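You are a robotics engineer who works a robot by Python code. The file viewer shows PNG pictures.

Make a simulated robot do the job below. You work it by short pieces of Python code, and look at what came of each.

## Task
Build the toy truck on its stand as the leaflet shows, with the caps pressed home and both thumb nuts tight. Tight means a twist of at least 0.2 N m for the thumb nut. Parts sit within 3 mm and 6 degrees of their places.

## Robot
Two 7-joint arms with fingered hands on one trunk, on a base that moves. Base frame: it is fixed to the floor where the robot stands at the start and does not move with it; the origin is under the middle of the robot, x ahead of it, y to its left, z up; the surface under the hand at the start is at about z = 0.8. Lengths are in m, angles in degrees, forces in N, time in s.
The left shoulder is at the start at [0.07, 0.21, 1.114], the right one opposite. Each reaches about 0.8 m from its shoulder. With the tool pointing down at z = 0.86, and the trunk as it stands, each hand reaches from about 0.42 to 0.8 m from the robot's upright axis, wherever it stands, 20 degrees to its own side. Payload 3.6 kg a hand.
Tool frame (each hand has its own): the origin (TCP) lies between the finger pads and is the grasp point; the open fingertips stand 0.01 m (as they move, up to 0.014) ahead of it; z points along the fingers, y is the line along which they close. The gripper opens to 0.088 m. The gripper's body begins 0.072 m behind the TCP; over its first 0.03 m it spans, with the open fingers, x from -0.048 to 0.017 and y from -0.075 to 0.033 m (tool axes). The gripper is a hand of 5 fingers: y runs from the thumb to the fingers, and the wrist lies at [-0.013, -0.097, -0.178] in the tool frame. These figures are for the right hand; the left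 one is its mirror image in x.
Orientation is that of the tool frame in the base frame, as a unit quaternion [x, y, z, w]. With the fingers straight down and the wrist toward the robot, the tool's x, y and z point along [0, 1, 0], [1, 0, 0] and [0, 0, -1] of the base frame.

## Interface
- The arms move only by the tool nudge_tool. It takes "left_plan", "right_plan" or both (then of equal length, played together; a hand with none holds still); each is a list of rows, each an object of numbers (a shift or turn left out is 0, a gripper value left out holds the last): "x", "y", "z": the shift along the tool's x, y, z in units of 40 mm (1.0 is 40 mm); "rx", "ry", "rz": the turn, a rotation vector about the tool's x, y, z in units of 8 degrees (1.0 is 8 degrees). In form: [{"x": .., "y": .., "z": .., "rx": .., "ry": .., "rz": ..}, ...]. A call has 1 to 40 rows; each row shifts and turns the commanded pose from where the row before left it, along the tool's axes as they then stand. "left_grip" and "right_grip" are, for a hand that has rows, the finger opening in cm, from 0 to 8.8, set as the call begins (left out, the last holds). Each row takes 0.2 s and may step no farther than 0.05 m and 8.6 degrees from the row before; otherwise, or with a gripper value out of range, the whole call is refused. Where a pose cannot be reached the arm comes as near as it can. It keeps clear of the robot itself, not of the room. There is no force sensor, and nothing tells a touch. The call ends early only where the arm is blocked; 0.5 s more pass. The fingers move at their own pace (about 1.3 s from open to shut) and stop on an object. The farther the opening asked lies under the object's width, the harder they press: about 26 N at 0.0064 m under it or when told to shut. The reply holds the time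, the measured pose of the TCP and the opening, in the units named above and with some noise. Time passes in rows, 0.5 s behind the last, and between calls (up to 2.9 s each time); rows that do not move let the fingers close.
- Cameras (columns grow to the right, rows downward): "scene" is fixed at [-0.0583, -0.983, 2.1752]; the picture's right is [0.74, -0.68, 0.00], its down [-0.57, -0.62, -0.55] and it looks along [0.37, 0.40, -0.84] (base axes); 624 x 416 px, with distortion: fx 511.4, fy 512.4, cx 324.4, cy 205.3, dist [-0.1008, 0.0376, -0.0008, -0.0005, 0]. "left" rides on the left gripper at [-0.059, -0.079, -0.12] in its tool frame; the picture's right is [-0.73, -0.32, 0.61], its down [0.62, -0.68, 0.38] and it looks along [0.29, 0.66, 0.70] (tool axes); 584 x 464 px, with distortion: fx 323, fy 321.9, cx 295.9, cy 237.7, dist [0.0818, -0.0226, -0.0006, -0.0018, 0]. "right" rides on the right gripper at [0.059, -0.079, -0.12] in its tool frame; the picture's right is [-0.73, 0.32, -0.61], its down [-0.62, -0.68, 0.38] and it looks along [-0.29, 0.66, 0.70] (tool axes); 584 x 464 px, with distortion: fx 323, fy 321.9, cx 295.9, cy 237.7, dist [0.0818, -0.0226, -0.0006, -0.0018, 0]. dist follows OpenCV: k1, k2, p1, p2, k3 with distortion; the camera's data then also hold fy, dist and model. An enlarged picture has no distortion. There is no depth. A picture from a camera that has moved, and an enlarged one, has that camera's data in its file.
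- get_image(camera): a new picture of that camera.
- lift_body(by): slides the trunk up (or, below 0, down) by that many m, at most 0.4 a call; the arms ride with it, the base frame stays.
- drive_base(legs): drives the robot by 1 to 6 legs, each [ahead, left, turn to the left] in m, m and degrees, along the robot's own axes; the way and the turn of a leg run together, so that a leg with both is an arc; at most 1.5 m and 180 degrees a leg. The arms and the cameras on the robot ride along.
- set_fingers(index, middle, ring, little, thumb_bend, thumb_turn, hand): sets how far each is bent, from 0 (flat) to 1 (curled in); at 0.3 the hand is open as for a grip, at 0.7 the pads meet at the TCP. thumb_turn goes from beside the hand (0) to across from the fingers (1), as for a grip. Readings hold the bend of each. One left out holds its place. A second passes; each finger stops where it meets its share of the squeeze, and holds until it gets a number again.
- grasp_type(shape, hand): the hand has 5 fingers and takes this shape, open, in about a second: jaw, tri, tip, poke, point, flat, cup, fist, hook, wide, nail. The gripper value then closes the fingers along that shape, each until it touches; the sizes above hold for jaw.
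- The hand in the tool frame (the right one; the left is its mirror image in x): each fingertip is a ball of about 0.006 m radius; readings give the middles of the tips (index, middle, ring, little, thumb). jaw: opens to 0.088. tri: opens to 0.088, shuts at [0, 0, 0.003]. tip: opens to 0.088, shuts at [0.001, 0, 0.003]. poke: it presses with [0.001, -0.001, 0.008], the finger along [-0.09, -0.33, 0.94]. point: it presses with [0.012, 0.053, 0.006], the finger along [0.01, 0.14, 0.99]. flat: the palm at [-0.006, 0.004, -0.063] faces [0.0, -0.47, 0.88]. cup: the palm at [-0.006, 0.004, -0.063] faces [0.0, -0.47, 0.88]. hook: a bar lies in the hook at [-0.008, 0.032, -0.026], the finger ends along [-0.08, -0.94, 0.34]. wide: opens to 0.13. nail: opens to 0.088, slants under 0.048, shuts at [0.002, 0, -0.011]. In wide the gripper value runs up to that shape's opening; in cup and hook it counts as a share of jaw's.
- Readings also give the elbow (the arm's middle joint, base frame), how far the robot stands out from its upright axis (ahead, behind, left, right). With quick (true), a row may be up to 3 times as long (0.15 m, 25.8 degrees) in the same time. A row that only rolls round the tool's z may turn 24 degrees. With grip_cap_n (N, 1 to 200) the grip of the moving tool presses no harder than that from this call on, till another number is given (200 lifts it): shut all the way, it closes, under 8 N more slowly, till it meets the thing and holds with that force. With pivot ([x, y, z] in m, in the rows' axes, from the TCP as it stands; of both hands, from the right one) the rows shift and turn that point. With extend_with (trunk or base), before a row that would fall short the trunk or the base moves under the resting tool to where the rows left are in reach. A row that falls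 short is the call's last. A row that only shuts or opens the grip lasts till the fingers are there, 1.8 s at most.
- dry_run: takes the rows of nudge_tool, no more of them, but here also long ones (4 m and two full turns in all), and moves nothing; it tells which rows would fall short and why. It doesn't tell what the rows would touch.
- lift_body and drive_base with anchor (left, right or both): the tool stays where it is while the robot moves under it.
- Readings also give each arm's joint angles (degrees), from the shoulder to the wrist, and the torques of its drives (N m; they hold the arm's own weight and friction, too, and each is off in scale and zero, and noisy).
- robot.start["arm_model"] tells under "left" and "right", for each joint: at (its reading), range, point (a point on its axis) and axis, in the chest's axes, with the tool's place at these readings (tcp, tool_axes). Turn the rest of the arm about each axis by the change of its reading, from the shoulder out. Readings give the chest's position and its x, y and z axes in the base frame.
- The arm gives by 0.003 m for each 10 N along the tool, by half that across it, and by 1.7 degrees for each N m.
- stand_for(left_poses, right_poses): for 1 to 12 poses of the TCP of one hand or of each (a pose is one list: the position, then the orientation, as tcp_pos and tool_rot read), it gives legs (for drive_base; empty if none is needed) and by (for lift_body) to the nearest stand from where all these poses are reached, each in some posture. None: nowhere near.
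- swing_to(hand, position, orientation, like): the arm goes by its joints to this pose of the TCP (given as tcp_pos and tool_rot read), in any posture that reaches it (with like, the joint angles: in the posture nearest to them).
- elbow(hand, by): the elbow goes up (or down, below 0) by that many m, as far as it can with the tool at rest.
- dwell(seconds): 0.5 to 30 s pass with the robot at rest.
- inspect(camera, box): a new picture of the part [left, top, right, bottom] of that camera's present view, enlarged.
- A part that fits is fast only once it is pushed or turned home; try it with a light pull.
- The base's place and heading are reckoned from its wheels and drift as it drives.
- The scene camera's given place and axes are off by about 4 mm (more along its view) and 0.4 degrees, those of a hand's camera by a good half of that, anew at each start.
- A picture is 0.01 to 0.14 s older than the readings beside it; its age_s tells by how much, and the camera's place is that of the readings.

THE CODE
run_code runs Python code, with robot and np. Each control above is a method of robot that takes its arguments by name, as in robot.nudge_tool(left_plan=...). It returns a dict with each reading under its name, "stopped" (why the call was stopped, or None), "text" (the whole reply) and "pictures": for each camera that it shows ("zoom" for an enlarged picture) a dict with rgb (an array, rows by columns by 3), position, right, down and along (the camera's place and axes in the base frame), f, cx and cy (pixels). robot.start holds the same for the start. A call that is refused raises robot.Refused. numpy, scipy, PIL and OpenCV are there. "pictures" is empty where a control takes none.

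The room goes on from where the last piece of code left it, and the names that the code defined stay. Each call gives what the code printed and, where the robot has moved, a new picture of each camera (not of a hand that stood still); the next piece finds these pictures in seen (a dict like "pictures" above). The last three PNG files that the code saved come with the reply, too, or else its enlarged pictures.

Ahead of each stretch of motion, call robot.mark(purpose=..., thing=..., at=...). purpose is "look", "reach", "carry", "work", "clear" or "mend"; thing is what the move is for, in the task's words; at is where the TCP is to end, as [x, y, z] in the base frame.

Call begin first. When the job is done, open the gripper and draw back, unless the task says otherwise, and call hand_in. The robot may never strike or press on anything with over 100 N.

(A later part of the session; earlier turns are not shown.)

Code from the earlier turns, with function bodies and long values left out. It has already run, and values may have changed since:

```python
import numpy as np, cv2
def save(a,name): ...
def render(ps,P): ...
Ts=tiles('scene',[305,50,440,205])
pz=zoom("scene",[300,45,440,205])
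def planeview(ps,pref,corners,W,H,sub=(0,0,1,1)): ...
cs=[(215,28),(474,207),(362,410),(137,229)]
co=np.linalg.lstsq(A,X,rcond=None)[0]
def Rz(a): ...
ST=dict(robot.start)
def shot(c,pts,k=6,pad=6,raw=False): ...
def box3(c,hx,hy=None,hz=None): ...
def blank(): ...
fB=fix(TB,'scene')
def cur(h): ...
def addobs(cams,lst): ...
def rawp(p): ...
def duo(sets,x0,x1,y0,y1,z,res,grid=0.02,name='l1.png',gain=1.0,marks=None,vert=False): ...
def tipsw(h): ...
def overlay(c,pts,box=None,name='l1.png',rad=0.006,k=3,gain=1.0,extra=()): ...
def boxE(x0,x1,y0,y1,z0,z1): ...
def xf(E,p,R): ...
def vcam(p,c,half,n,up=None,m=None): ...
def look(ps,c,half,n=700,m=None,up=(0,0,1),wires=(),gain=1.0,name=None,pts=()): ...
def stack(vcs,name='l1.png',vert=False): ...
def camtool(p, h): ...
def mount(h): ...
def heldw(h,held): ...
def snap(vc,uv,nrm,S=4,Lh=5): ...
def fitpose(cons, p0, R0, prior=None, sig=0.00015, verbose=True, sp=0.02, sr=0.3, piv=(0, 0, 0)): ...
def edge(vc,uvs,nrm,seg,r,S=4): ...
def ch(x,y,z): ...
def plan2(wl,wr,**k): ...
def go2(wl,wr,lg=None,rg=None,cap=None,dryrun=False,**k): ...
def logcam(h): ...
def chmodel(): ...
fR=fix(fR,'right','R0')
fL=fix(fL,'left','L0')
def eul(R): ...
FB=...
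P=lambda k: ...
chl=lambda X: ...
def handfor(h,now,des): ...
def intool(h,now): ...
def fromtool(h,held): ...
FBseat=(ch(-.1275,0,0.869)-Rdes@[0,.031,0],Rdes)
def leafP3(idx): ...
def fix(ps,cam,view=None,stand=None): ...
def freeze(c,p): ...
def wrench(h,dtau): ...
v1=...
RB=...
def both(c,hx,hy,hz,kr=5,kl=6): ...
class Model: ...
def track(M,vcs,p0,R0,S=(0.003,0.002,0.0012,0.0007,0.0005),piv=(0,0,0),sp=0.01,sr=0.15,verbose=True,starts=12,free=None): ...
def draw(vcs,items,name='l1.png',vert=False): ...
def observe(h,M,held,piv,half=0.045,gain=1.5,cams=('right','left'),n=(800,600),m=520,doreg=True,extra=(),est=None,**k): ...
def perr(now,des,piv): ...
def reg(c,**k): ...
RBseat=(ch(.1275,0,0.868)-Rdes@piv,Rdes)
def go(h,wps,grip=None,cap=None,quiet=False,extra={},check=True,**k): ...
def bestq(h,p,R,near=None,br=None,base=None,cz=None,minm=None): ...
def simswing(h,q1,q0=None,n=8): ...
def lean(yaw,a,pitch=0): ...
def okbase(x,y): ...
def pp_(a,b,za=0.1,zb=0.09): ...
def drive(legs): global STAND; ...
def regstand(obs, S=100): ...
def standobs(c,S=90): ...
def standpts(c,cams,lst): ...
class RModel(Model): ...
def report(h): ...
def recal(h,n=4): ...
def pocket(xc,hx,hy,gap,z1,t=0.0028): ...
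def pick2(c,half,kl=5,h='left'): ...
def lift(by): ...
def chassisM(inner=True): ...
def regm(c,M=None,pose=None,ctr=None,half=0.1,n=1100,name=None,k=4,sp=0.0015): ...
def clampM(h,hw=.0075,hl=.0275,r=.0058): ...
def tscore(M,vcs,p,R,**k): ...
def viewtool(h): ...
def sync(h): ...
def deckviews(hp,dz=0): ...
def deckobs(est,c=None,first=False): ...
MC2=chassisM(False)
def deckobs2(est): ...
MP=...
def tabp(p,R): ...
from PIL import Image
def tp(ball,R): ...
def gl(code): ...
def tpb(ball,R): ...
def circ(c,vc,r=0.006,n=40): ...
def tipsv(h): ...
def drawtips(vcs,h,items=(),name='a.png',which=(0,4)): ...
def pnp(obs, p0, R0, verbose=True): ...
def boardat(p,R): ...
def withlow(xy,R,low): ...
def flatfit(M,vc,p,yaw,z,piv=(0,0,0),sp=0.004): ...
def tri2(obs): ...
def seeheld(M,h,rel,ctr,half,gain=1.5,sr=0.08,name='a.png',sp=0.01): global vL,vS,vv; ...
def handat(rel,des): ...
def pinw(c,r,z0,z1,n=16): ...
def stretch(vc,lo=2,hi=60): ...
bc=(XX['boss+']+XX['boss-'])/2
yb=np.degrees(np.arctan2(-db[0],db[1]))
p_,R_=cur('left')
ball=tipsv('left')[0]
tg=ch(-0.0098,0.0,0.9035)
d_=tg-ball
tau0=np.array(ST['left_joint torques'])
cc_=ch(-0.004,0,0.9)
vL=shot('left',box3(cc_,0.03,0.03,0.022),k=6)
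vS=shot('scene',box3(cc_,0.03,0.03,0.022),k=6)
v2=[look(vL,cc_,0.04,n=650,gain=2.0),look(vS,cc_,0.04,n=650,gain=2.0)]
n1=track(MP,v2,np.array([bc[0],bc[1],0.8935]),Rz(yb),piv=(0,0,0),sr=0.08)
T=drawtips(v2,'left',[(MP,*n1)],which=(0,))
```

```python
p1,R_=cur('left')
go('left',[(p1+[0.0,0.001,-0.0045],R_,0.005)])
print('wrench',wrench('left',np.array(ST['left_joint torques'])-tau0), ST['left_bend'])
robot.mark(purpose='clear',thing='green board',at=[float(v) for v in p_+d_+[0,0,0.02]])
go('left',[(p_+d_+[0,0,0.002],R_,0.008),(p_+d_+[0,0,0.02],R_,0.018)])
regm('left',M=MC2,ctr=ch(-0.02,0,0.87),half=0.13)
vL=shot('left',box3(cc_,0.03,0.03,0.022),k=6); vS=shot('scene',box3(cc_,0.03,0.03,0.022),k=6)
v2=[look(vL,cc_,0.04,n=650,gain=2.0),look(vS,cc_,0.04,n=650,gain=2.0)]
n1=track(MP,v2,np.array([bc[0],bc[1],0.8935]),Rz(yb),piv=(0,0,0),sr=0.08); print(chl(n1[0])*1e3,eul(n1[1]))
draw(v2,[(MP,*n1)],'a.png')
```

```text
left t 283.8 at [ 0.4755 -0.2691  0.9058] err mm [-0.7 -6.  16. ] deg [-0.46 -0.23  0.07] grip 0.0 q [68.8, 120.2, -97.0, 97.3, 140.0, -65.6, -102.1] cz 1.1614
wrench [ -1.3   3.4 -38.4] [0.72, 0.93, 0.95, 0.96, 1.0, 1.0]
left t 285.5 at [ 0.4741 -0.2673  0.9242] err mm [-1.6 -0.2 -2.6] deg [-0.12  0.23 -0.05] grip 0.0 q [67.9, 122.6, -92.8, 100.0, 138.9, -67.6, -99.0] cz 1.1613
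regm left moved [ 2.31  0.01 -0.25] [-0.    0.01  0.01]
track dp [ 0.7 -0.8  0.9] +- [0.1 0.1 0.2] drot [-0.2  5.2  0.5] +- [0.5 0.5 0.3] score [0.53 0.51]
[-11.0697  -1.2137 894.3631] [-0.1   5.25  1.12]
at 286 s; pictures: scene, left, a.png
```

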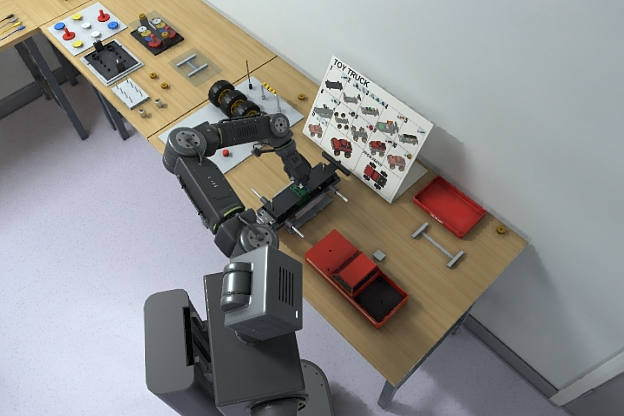

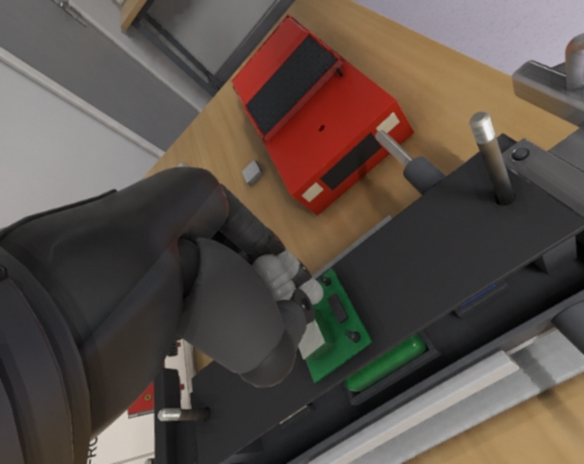

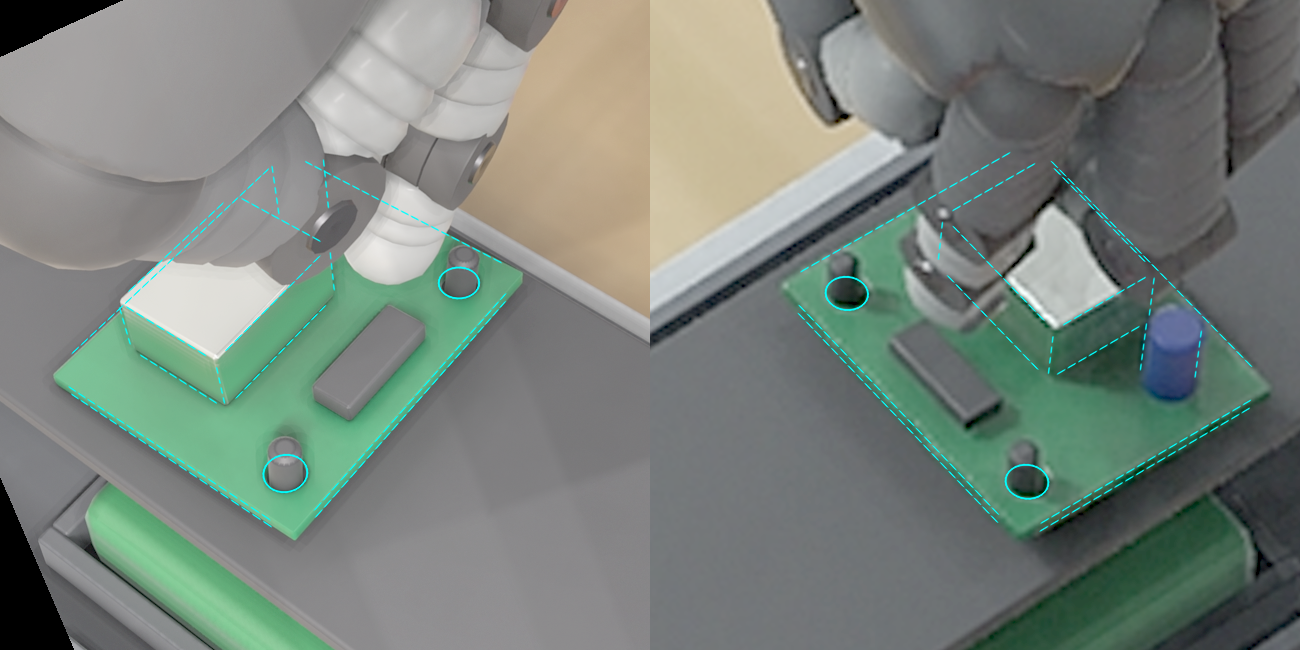

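```python
import linecache
ks=[k for k in linecache.cache if k.startswith('code')]
print(len(ks),ks[:5],ks[-5:])
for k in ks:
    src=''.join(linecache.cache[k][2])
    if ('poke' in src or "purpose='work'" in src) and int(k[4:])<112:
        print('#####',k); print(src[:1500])
blank()
```

```text
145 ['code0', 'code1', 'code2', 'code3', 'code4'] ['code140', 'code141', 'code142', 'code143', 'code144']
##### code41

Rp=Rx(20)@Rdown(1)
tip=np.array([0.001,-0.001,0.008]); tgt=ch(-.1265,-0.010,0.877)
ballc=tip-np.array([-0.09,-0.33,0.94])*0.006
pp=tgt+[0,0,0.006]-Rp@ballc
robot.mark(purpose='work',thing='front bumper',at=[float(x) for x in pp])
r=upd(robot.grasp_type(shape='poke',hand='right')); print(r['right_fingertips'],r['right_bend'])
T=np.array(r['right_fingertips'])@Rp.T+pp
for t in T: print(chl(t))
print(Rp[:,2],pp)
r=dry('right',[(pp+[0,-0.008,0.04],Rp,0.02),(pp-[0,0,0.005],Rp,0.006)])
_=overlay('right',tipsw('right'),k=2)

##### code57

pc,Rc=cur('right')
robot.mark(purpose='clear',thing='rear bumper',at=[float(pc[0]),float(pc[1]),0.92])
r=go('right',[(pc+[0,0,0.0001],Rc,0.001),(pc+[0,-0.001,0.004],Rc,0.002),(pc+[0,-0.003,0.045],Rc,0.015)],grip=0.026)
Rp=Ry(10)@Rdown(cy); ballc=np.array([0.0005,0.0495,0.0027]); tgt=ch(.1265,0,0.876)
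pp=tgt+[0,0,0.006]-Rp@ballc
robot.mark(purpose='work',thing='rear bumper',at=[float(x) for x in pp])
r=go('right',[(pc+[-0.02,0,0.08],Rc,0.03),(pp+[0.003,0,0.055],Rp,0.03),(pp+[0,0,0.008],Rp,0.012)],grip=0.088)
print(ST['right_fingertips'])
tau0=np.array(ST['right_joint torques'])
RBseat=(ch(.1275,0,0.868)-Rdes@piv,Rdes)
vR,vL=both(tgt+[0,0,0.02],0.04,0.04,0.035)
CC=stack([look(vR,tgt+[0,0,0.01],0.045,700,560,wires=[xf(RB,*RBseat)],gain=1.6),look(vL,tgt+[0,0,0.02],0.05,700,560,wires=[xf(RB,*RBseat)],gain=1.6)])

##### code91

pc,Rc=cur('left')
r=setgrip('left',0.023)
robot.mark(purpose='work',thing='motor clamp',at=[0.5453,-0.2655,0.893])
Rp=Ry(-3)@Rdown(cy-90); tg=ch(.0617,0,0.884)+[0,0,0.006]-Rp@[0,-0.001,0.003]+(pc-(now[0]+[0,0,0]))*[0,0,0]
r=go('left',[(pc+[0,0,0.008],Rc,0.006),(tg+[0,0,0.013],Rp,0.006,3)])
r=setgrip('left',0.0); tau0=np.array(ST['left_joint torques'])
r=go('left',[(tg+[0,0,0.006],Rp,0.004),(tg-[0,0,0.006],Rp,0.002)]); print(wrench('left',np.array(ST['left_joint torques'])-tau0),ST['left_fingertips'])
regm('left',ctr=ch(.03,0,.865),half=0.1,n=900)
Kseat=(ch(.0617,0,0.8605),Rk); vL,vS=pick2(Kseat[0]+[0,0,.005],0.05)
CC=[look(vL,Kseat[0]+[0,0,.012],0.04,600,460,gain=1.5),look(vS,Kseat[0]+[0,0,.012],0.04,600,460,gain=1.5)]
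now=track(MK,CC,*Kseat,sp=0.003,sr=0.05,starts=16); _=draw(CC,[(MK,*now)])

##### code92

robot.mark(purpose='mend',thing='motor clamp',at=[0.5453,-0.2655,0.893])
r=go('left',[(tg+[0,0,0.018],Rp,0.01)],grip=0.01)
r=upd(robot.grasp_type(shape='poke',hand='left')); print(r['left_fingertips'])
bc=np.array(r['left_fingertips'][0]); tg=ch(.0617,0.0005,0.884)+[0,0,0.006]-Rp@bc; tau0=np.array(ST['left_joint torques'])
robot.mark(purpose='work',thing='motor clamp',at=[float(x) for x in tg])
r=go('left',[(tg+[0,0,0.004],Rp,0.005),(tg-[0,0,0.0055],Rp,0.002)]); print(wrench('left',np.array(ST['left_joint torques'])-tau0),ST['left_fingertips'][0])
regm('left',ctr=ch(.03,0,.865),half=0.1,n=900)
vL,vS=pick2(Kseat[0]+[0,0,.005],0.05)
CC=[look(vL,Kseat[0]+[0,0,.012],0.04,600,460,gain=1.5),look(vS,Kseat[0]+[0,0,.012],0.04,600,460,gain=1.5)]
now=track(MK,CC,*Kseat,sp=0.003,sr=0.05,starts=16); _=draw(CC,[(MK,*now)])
at 286 s; pictures: l1.png
```

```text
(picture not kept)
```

```python
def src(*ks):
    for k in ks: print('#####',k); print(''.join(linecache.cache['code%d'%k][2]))
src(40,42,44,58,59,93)
blank()
```

```text
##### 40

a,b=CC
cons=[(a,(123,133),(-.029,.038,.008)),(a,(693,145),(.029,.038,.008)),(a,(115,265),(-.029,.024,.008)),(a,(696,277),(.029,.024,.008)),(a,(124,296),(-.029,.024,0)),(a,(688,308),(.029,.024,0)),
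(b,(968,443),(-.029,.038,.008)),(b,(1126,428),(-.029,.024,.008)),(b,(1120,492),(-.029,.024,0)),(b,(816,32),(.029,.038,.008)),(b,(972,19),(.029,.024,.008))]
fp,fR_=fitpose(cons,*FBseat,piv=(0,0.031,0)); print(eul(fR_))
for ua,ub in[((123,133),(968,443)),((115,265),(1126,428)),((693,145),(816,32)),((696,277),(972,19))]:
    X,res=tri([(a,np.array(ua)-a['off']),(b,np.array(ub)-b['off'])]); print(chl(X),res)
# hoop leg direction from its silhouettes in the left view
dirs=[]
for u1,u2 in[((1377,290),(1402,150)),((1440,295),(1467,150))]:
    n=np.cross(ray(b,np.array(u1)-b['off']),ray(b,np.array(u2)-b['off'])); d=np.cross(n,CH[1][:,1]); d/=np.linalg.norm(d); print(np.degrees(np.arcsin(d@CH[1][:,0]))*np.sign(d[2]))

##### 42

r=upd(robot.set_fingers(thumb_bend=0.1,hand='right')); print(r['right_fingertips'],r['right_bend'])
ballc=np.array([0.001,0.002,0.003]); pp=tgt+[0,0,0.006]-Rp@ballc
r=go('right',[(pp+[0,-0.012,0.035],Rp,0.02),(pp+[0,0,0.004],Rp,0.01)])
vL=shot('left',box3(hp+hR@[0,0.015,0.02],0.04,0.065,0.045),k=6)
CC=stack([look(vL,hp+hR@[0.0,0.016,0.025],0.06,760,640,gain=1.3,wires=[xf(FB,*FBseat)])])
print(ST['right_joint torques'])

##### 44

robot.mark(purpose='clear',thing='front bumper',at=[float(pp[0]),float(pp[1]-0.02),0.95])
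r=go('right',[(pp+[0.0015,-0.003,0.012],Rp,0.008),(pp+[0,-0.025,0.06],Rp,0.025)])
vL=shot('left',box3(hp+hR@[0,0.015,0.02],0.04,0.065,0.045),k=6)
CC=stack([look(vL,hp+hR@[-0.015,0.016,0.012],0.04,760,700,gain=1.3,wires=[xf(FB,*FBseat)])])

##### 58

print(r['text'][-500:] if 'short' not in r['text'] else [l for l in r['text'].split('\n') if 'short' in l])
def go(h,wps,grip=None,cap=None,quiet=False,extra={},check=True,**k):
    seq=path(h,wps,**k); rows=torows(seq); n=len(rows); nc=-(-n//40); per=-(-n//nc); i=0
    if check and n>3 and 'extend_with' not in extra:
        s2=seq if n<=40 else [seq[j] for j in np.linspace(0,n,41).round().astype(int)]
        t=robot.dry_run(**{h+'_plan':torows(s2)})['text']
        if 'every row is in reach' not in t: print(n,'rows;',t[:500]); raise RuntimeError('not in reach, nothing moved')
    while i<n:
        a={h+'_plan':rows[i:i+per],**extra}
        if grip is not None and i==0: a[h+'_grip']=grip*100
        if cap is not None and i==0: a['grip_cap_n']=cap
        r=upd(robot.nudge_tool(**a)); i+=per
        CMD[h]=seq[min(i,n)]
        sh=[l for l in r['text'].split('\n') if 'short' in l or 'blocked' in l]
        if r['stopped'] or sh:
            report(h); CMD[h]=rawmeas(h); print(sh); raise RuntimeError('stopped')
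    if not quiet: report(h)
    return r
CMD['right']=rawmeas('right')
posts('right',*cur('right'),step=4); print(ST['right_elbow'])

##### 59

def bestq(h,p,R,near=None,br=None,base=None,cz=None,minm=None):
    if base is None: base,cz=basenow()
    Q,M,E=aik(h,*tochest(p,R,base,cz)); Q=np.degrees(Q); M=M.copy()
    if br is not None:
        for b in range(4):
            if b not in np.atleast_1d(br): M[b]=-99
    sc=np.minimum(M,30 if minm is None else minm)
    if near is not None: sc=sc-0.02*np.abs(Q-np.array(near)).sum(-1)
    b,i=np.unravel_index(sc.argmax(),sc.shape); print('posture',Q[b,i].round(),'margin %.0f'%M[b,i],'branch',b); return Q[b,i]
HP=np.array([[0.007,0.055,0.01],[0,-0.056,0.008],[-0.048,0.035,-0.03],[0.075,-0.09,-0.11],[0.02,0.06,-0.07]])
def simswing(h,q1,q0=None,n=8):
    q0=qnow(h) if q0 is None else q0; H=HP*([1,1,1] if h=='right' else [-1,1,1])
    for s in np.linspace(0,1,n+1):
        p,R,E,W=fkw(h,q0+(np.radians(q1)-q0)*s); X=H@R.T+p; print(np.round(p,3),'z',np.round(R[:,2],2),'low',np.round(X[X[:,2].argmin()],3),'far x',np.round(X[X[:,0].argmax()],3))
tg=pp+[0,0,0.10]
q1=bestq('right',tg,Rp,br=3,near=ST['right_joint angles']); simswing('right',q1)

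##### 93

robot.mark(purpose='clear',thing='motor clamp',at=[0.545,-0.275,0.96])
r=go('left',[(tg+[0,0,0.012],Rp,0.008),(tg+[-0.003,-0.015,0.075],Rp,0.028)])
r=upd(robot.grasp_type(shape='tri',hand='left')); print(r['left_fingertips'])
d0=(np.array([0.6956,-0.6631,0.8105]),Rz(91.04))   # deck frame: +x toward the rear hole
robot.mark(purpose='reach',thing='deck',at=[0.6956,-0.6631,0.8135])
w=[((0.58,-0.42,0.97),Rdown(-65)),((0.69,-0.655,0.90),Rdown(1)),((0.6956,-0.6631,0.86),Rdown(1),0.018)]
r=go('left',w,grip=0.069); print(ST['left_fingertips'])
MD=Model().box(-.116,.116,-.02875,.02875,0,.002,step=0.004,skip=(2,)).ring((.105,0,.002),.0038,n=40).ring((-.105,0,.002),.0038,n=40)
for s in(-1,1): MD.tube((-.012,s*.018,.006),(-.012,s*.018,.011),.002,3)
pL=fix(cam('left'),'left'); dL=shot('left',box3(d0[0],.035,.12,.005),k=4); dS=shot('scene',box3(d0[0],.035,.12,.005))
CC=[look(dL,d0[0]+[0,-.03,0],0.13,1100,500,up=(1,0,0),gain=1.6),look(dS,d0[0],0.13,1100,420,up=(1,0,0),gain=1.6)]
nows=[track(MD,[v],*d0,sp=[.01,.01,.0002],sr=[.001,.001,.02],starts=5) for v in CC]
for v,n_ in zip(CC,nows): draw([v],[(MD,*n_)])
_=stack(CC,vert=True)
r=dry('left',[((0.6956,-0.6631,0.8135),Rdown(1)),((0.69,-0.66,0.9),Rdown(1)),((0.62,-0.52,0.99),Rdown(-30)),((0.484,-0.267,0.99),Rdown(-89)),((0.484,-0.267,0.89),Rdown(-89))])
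at 286 s; pictures: l1.png
```

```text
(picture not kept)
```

```python
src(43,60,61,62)
print(RBseat,FBseat)
c1=ch(0.15,0,0.875); c2=ch(-0.15,0,0.885)
s1=shot('scene',box3(c1,0.04,0.07,0.03)); s2=shot('scene',box3(c2,0.04,0.07,0.04))
A1=look(s1,c1,0.07,800,640,gain=1.8,wires=[xf(RB,*RBseat)]); A2=look(s2,c2,0.07,800,640,gain=1.8,wires=[xf(FB,*FBseat)])
stack([A1,A2],'a.png')
l2=shot('left',box3(c2,0.04,0.07,0.04),k=4); l1_=shot('left',box3(c1,0.04,0.07,0.04),k=4)
B2=look(l2,c2,0.07,800,640,gain=1.5,wires=[xf(FB,*FBseat)]); B1=look(l1_,c1,0.07,800,640,gain=1.8,wires=[xf(RB,*RBseat)])
stack([B1,B2],'b.png')
```

```text
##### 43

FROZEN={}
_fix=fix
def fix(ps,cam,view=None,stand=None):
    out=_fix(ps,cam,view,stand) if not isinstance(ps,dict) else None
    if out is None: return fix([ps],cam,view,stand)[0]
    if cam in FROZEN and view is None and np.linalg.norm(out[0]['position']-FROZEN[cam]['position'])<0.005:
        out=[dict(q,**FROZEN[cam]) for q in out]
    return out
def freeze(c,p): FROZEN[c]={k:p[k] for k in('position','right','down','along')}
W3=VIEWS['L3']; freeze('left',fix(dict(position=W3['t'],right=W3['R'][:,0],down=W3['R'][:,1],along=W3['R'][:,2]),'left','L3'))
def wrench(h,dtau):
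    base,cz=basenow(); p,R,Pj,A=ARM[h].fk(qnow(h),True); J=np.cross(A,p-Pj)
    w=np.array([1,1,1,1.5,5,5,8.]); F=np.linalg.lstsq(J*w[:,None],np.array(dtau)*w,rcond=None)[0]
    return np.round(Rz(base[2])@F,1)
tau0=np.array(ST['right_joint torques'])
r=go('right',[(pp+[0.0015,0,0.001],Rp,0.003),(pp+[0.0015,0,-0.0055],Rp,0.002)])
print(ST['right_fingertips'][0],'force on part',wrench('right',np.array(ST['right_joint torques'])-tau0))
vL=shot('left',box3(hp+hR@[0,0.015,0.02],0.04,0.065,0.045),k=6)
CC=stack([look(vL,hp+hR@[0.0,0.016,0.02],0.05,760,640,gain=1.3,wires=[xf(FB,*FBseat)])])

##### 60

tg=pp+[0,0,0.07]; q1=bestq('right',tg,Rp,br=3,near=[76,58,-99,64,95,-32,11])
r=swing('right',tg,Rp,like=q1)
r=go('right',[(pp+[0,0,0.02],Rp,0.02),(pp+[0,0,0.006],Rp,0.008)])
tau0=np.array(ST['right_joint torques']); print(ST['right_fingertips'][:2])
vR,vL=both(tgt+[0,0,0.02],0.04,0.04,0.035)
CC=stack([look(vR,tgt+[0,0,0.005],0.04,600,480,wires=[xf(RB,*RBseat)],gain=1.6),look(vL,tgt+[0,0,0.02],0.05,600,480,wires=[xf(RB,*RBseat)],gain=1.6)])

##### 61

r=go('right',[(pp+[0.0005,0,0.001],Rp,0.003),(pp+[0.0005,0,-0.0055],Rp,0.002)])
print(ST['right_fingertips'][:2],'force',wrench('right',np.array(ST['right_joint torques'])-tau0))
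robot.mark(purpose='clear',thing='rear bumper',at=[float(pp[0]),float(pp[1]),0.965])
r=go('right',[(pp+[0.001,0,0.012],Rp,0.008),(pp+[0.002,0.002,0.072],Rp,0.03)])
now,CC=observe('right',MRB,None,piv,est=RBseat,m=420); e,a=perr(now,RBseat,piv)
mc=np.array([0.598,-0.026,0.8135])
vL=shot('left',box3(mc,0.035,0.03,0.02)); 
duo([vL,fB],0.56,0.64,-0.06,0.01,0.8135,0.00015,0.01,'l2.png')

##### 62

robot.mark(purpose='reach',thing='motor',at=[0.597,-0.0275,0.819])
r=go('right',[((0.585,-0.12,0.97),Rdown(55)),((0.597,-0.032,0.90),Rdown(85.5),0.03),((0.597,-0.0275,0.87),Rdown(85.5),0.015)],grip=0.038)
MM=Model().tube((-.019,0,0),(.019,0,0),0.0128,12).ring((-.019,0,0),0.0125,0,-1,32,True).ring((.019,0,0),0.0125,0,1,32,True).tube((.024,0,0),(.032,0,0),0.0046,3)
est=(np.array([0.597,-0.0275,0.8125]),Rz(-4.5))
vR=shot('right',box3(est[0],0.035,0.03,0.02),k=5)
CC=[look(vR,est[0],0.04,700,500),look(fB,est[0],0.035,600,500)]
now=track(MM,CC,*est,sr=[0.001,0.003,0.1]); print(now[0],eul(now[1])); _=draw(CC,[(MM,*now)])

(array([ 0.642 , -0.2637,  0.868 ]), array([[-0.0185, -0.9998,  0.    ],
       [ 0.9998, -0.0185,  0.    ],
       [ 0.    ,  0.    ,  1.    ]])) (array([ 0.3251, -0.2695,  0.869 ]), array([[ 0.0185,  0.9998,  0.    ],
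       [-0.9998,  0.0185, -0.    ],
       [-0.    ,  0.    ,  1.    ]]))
at 286 s; pictures: a.png, b.png
```

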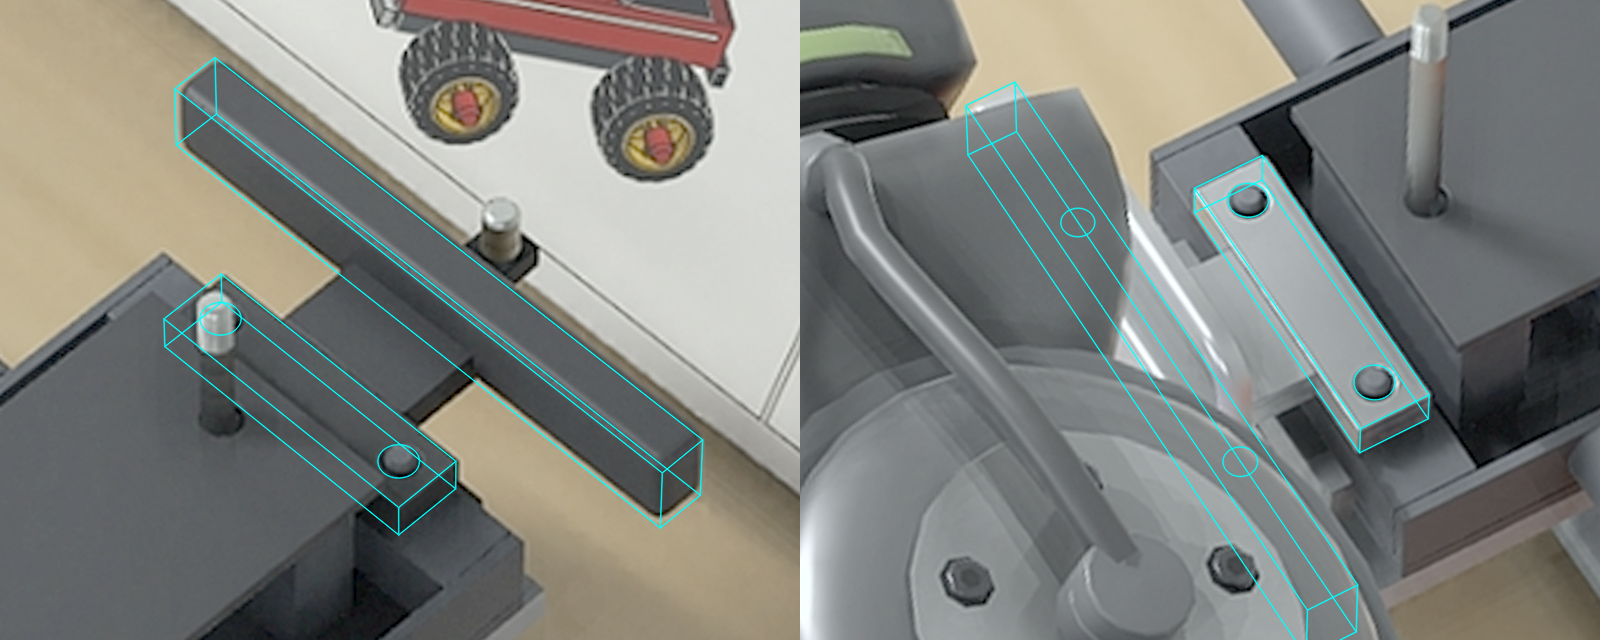

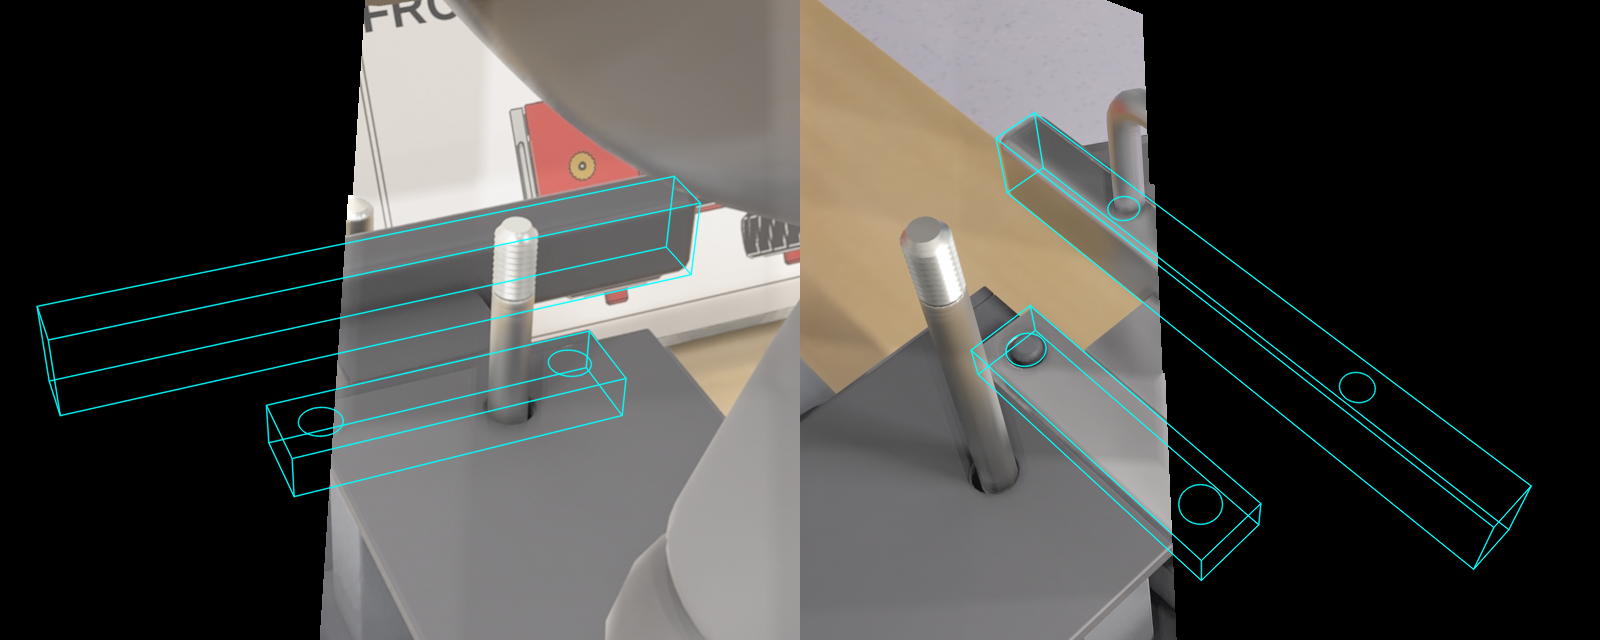

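```python
def holeview(name):
    out=[]
    for X in (ch(-0.105,0,0.888),ch(0.105,0,0.888)):
        for c in('left','scene'):
            s_=shot(c,box3(X,0.008,0.008,0.004),k=6)
            if s_ is not None: out.append(stretch(look(s_,X,0.009,380,gain=2.0,wires=[pinw(X,0.0038,0.888,0.888)]),1,90))
    stack(out,name)
holeview('b.png')
sync('left')
p_,R_=cur('left'); ball=tipsv('left')[0]
tg=ch(-0.05,0.0,0.8885+0.0065); d_=tg-ball
robot.mark(purpose='work',thing='deck',at=[float(v) for v in p_+d_+[0,0,-0.003]])
go('left',[(p_+d_+[0,0,0.022],R_,0.022),(p_+d_+[0,0,0.003],R_,0.01)])
tau0=np.array(ST['left_joint torques'])
go('left',[(p_+d_+[0.0005,0.002,-0.011],R_,0.004)])
print('wrench',wrench('left',np.array(ST['left_joint torques'])-tau0), ST['left_bend'])
tg2=ch(-0.0098,0.0,0.9035); d2=tg2-ball
go('left',[(p_+d_+[0,0,0.004],R_,0.008),(p_+d_+[0.004,0,0.025],R_,0.02),(p_+d2+[0,0,0.014],R_,0.02)])
regm('left',M=MC2,ctr=ch(-0.02,0,0.87),half=0.13)
holeview('a.png')
```

```text
sync left [ 0.   1.1 -1.9]
left t 287.1 at [ 0.4324 -0.267   0.9025] err mm [-3.3 -1.3  1.6] deg [-0.23  0.11 -0.05] grip 0.0 q [68.3, 127.3, -99.5, 106.0, 138.5, -62.7, -103.1] cz 1.1634
left t 288.8 at [ 0.4339 -0.2692  0.8995] err mm [-2.3 -5.5 12.6] deg [-0.23 -0.   -0.05] grip 0.0 q [68.9, 126.5, -100.7, 104.8, 138.9, -62.5, -103.9] cz 1.1643
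wrench [ -2.    4.7 -26.1] [0.72, 0.93, 0.95, 0.96, 1.0, 1.0]
left t 290.7 at [ 0.4737 -0.2658  0.9198] err mm [-2.2 -0.9 -0.6] deg [-0.23  0.11 -0.05] grip 0.0 q [68.0, 121.9, -94.0, 99.2, 139.1, -67.1, -99.9] cz 1.1637
regm left moved [1.21 0.35 0.4 ] [-0.01 -0.02 -0.03]
at 291 s; pictures: scene, left, b.png, a.png
```

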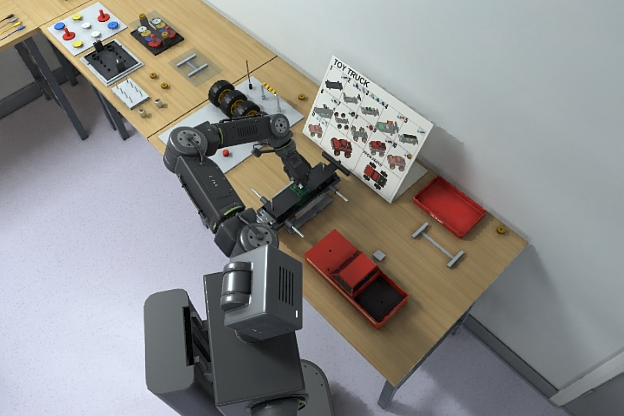

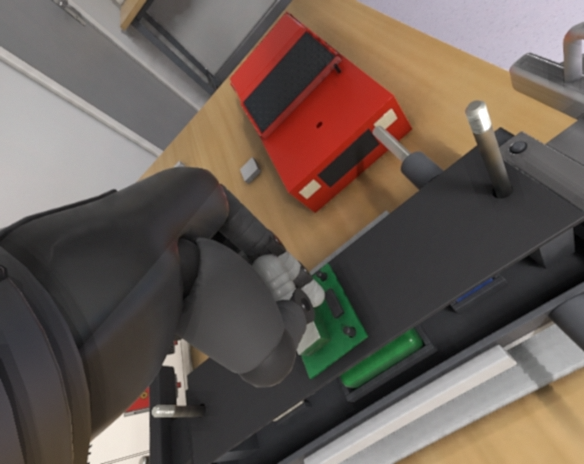

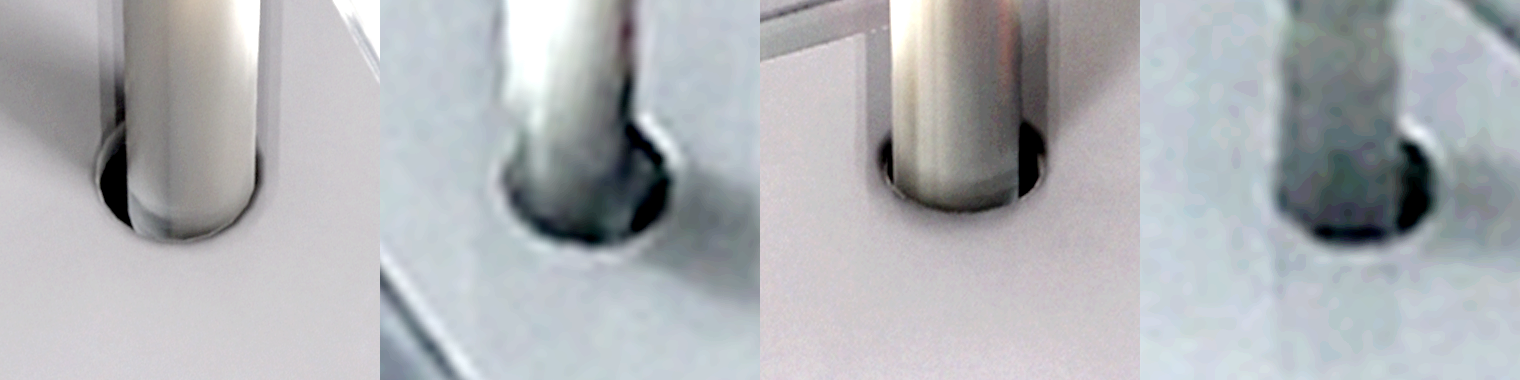

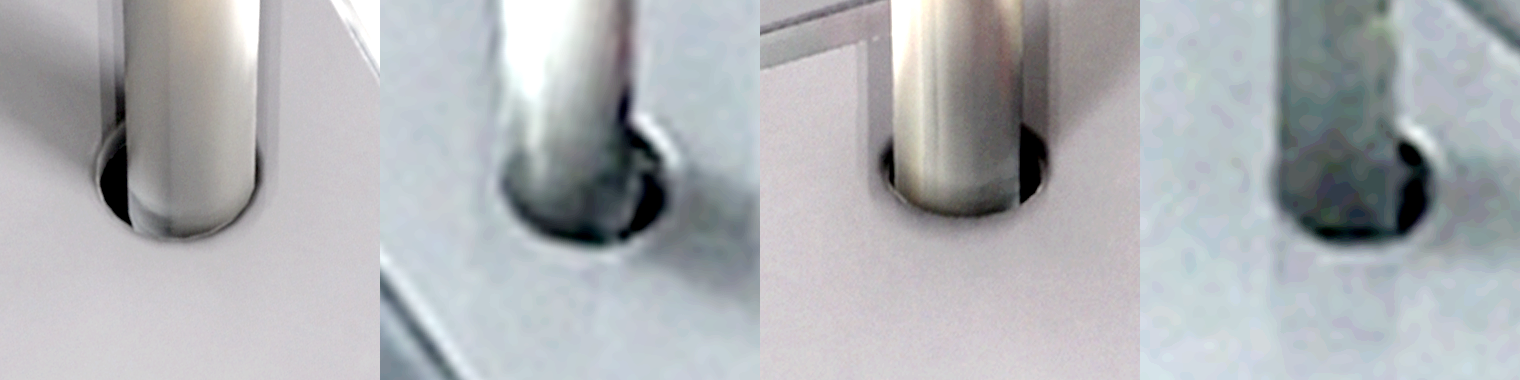

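```python
robot.mark(purpose='work',thing='green board',at=[float(v) for v in p_+d2+[0,0,-0.003]])
go('left',[(p_+d2+[0,0,0.002],R_,0.008),(p_+d2+[0.0005,0.002,-0.0115],R_,0.004)])
robot.mark(purpose='clear',thing='green board',at=[float(v) for v in p_+d2+[0,0,0.03]])
go('left',[(p_+d2+[0,0,0.002],R_,0.008),(p_+d2+[0,0,0.03],R_,0.018)])
regm('left',M=MC2,ctr=ch(-0.02,0,0.87),half=0.13)
vL=shot('left',box3(cc_,0.03,0.03,0.022),k=6); vS=shot('scene',box3(cc_,0.03,0.03,0.022),k=6)
v2=[look(vL,cc_,0.04,n=650,gain=2.0),look(vS,cc_,0.04,n=650,gain=2.0)]
n1=track(MP,v2,np.array([bc[0],bc[1],0.8935]),Rz(yb),piv=(0,0,0),sr=0.08); print(chl(n1[0])*1e3,eul(n1[1]))
draw(v2,[(MP,*n1)],'a.png')
```

```text
left t 292.5 at [ 0.473  -0.2688  0.906 ] err mm [-3.4 -5.9 11.1] deg [-0.23 -0.   -0.05] grip 0.0 q [68.8, 120.3, -97.1, 97.9, 139.6, -65.3, -101.7] cz 1.1634
left t 294.2 at [ 0.4733 -0.2655  0.9387] err mm [-2.6 -0.6  2.3] deg [-0.23  0.11 -0.16] grip 0.0 q [67.9, 123.2, -91.1, 100.1, 138.9, -69.1, -98.0] cz 1.1639
regm left moved [ 2.14  0.32 -0.15] [-0.   -0.01  0.01]
track dp [ 0.7 -0.7  0.9] +- [0.1 0.1 0.2] drot [-0.2  5.   0.4] +- [0.4 0.4 0.3] score [0.6  0.65]
[-11.0473  -1.1245 894.4097] [-0.14  4.97  1.  ]
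at 294 s; pictures: scene, left, a.png
```

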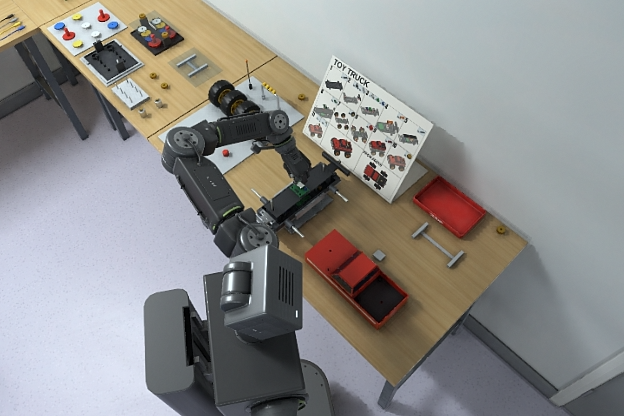

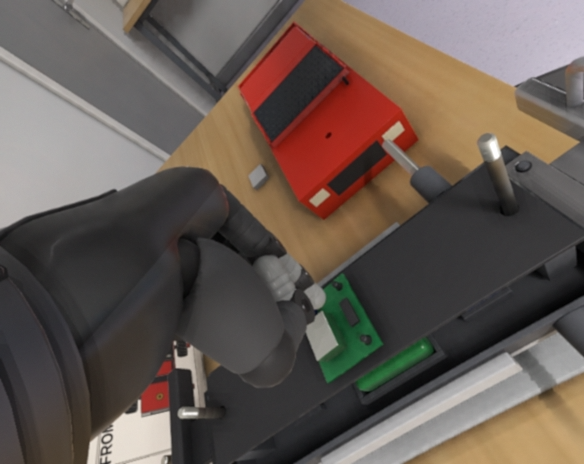

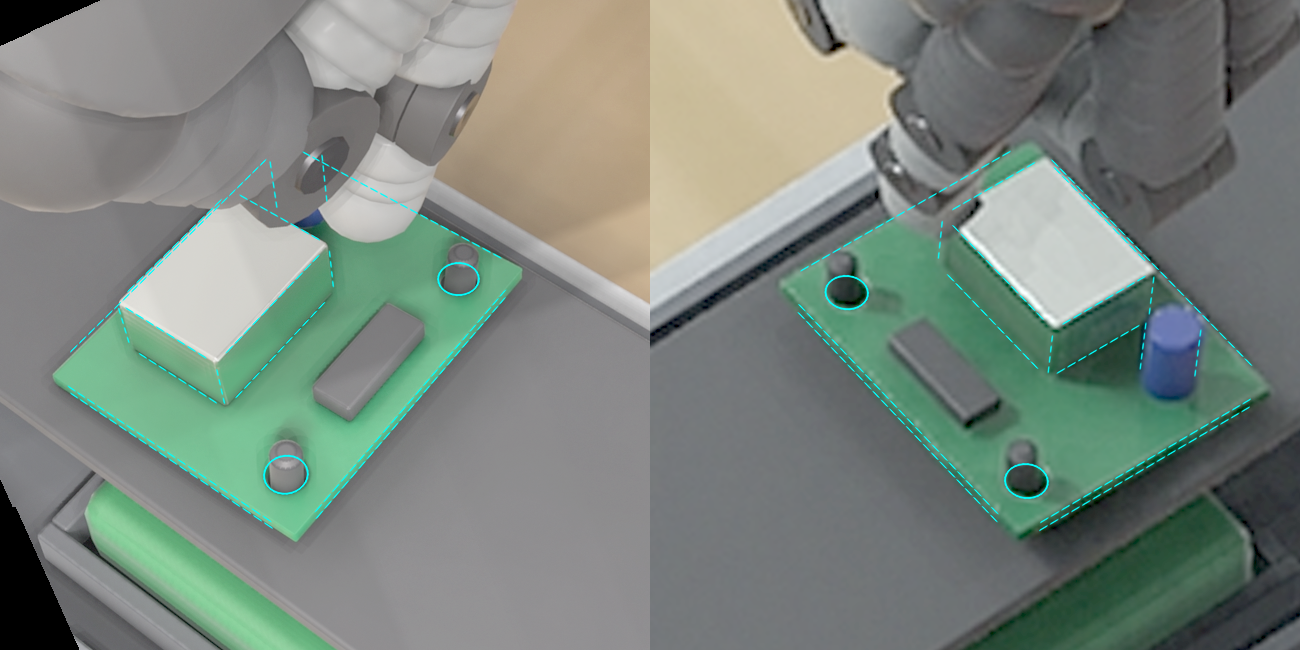

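```python
BOARD=n1
cw=np.array([0.577,0.16,0.853])
sW=shot('scene',box3(cw,0.06,0.15,0.06))
A1=look(sW,cw,0.15,1000,800,gain=1.7); A2=look(fL,cw,0.17,1000,800,gain=1.7)
stack([A1,A2],'a.png')
A3=look(fR,cw,0.15,1000,800,gain=1.7); A4=look(v1,cw+[0,-0.07,0],0.12,1000,800,gain=1.7)
stack([A3,A4],'b.png')
```

```text
at 294 s; pictures: a.png, b.png
```

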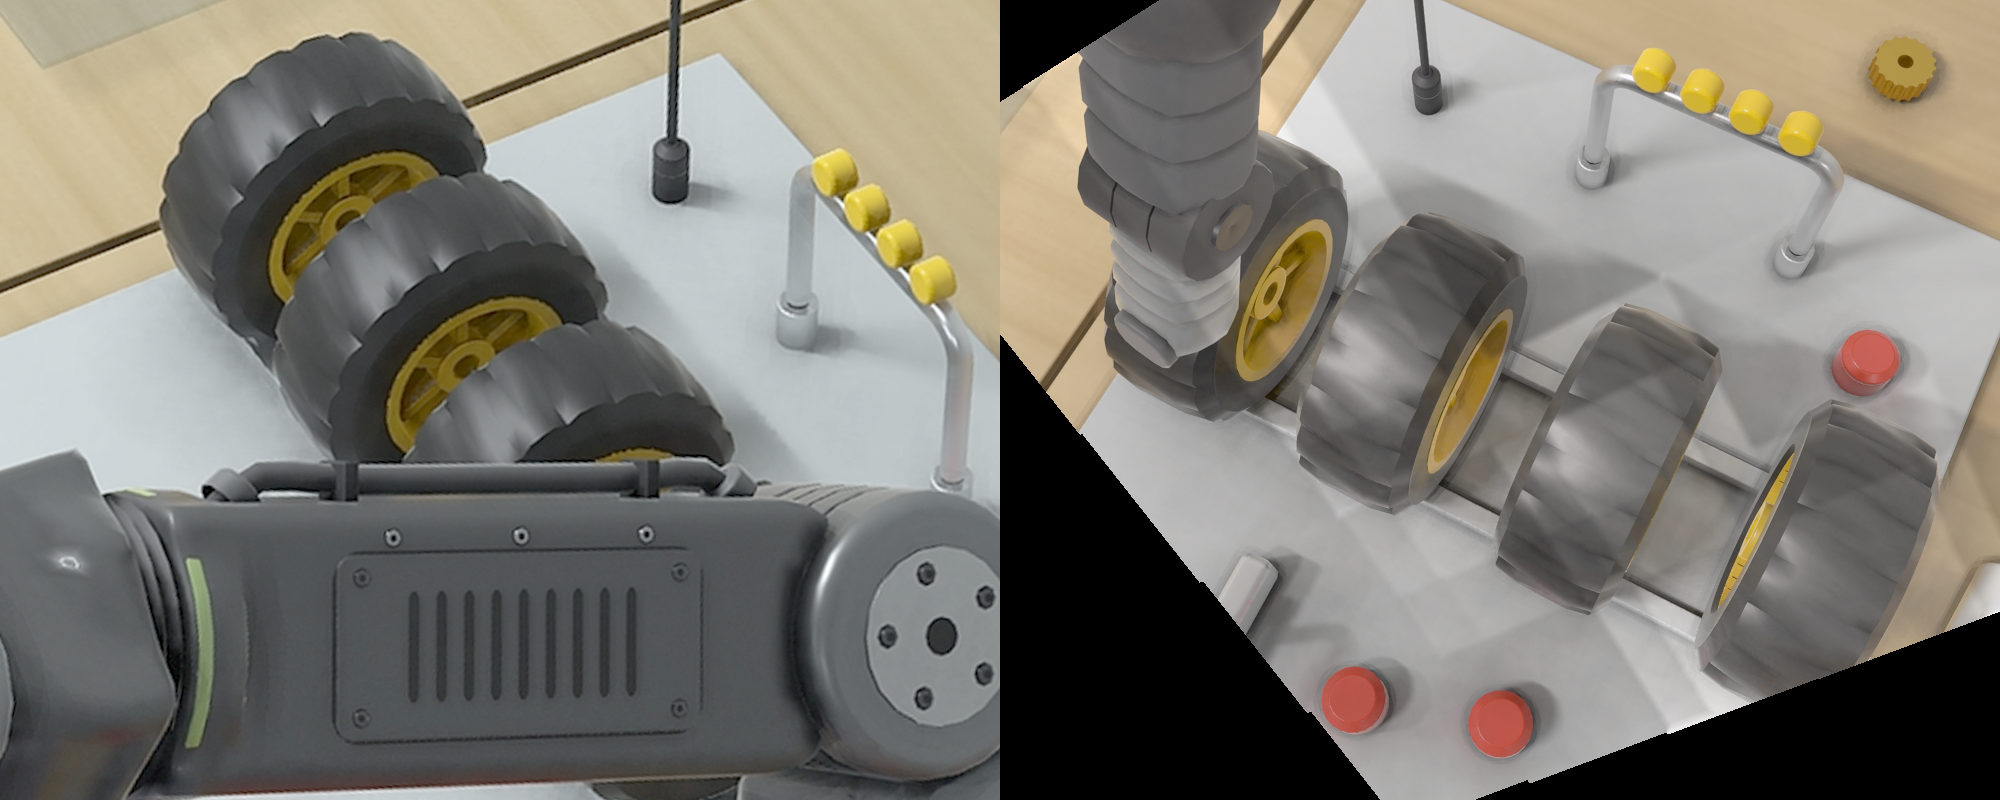

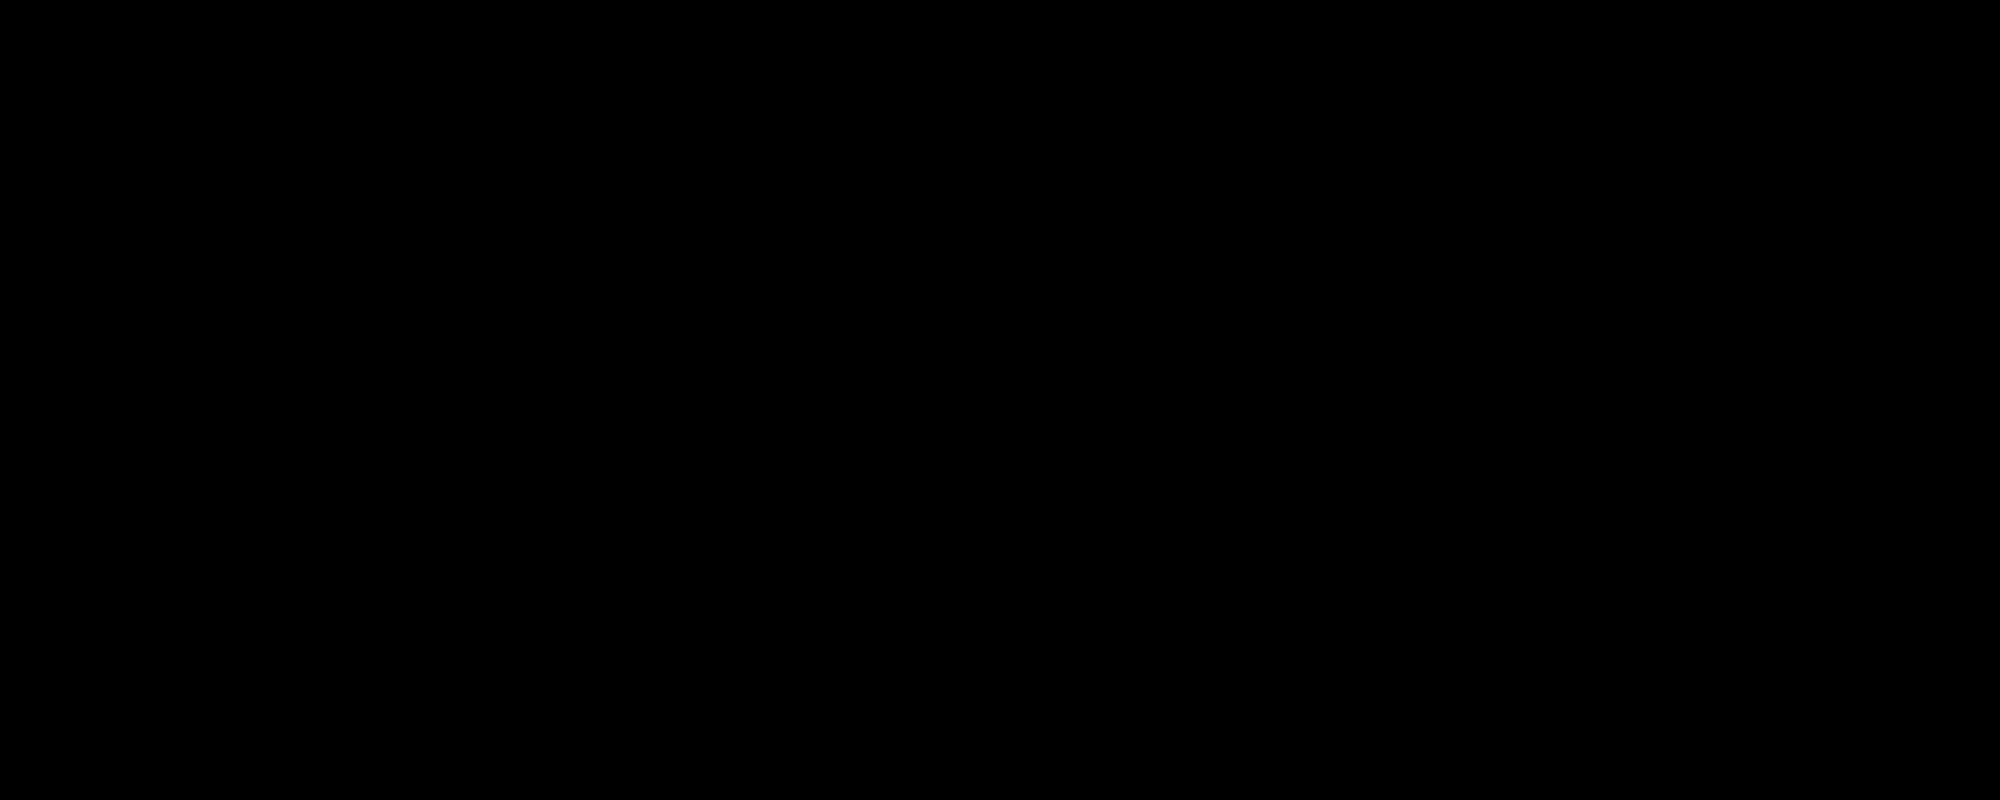

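```python
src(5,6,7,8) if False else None
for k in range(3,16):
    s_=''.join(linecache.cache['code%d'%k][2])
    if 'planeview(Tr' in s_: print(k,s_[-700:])
cw=np.array([0.577,0.03,0.853])
A1=look(fB,cw,0.06,700,700,gain=1.7); A2=look(fL,np.array([0.577,0.252,0.853]),0.05,700,700,gain=1.7); A3=look(fL,np.array([0.577,0.07,0.853]),0.05,700,700,gain=1.7)
stack([A1,A2,A3],'a.png')
```

```text
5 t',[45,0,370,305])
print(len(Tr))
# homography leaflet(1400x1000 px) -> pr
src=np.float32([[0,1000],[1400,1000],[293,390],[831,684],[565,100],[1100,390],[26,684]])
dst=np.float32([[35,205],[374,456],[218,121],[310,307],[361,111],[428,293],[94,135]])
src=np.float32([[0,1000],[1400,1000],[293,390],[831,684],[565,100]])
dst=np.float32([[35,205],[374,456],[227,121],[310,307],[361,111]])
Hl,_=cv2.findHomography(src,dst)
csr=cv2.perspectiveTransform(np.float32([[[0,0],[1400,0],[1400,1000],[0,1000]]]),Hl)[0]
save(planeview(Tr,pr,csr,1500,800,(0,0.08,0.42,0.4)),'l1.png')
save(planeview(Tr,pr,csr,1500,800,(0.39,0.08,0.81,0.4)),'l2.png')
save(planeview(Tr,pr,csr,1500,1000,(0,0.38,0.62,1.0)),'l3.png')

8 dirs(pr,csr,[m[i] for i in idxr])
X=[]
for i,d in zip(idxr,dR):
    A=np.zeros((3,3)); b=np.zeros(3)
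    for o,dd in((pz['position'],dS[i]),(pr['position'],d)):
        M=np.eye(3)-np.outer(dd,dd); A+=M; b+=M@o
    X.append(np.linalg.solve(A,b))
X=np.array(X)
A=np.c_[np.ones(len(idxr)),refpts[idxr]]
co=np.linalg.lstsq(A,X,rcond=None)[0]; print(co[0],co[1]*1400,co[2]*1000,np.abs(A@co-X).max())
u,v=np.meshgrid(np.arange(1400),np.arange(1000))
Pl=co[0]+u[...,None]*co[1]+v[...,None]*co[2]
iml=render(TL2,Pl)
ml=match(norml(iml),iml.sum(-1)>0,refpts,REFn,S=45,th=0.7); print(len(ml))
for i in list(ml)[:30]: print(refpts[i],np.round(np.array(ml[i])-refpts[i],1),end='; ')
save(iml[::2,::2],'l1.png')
at 294 s; pictures: none, as the robot has not moved
```

```python
def leafview(ps,sub,W,H):
    u,v=np.meshgrid(np.linspace(sub[0],sub[2],W)*1400,np.linspace(sub[1],sub[3],H)*1000)
    return render(ps,co[0]+u[...,None]*co[1]+v[...,None]*co[2])
save(leafview(fR,(0.205,0.39,0.60,0.685),1700,920),'b.png')
cw=np.array([0.577,0.03,0.853])
A1=look(fB,cw,0.06,600,600,gain=1.7); A2=look(fL,np.array([0.577,0.252,0.853]),0.05,600,600,gain=1.7); A3=look(fL,np.array([0.577,0.07,0.853]),0.05,600,600,gain=1.7)
Image.fromarray(np.hstack([A1['im'],A2['im'],A3['im']])).save('c.png')
```

```text
at 294 s; pictures: b.png, c.png
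```

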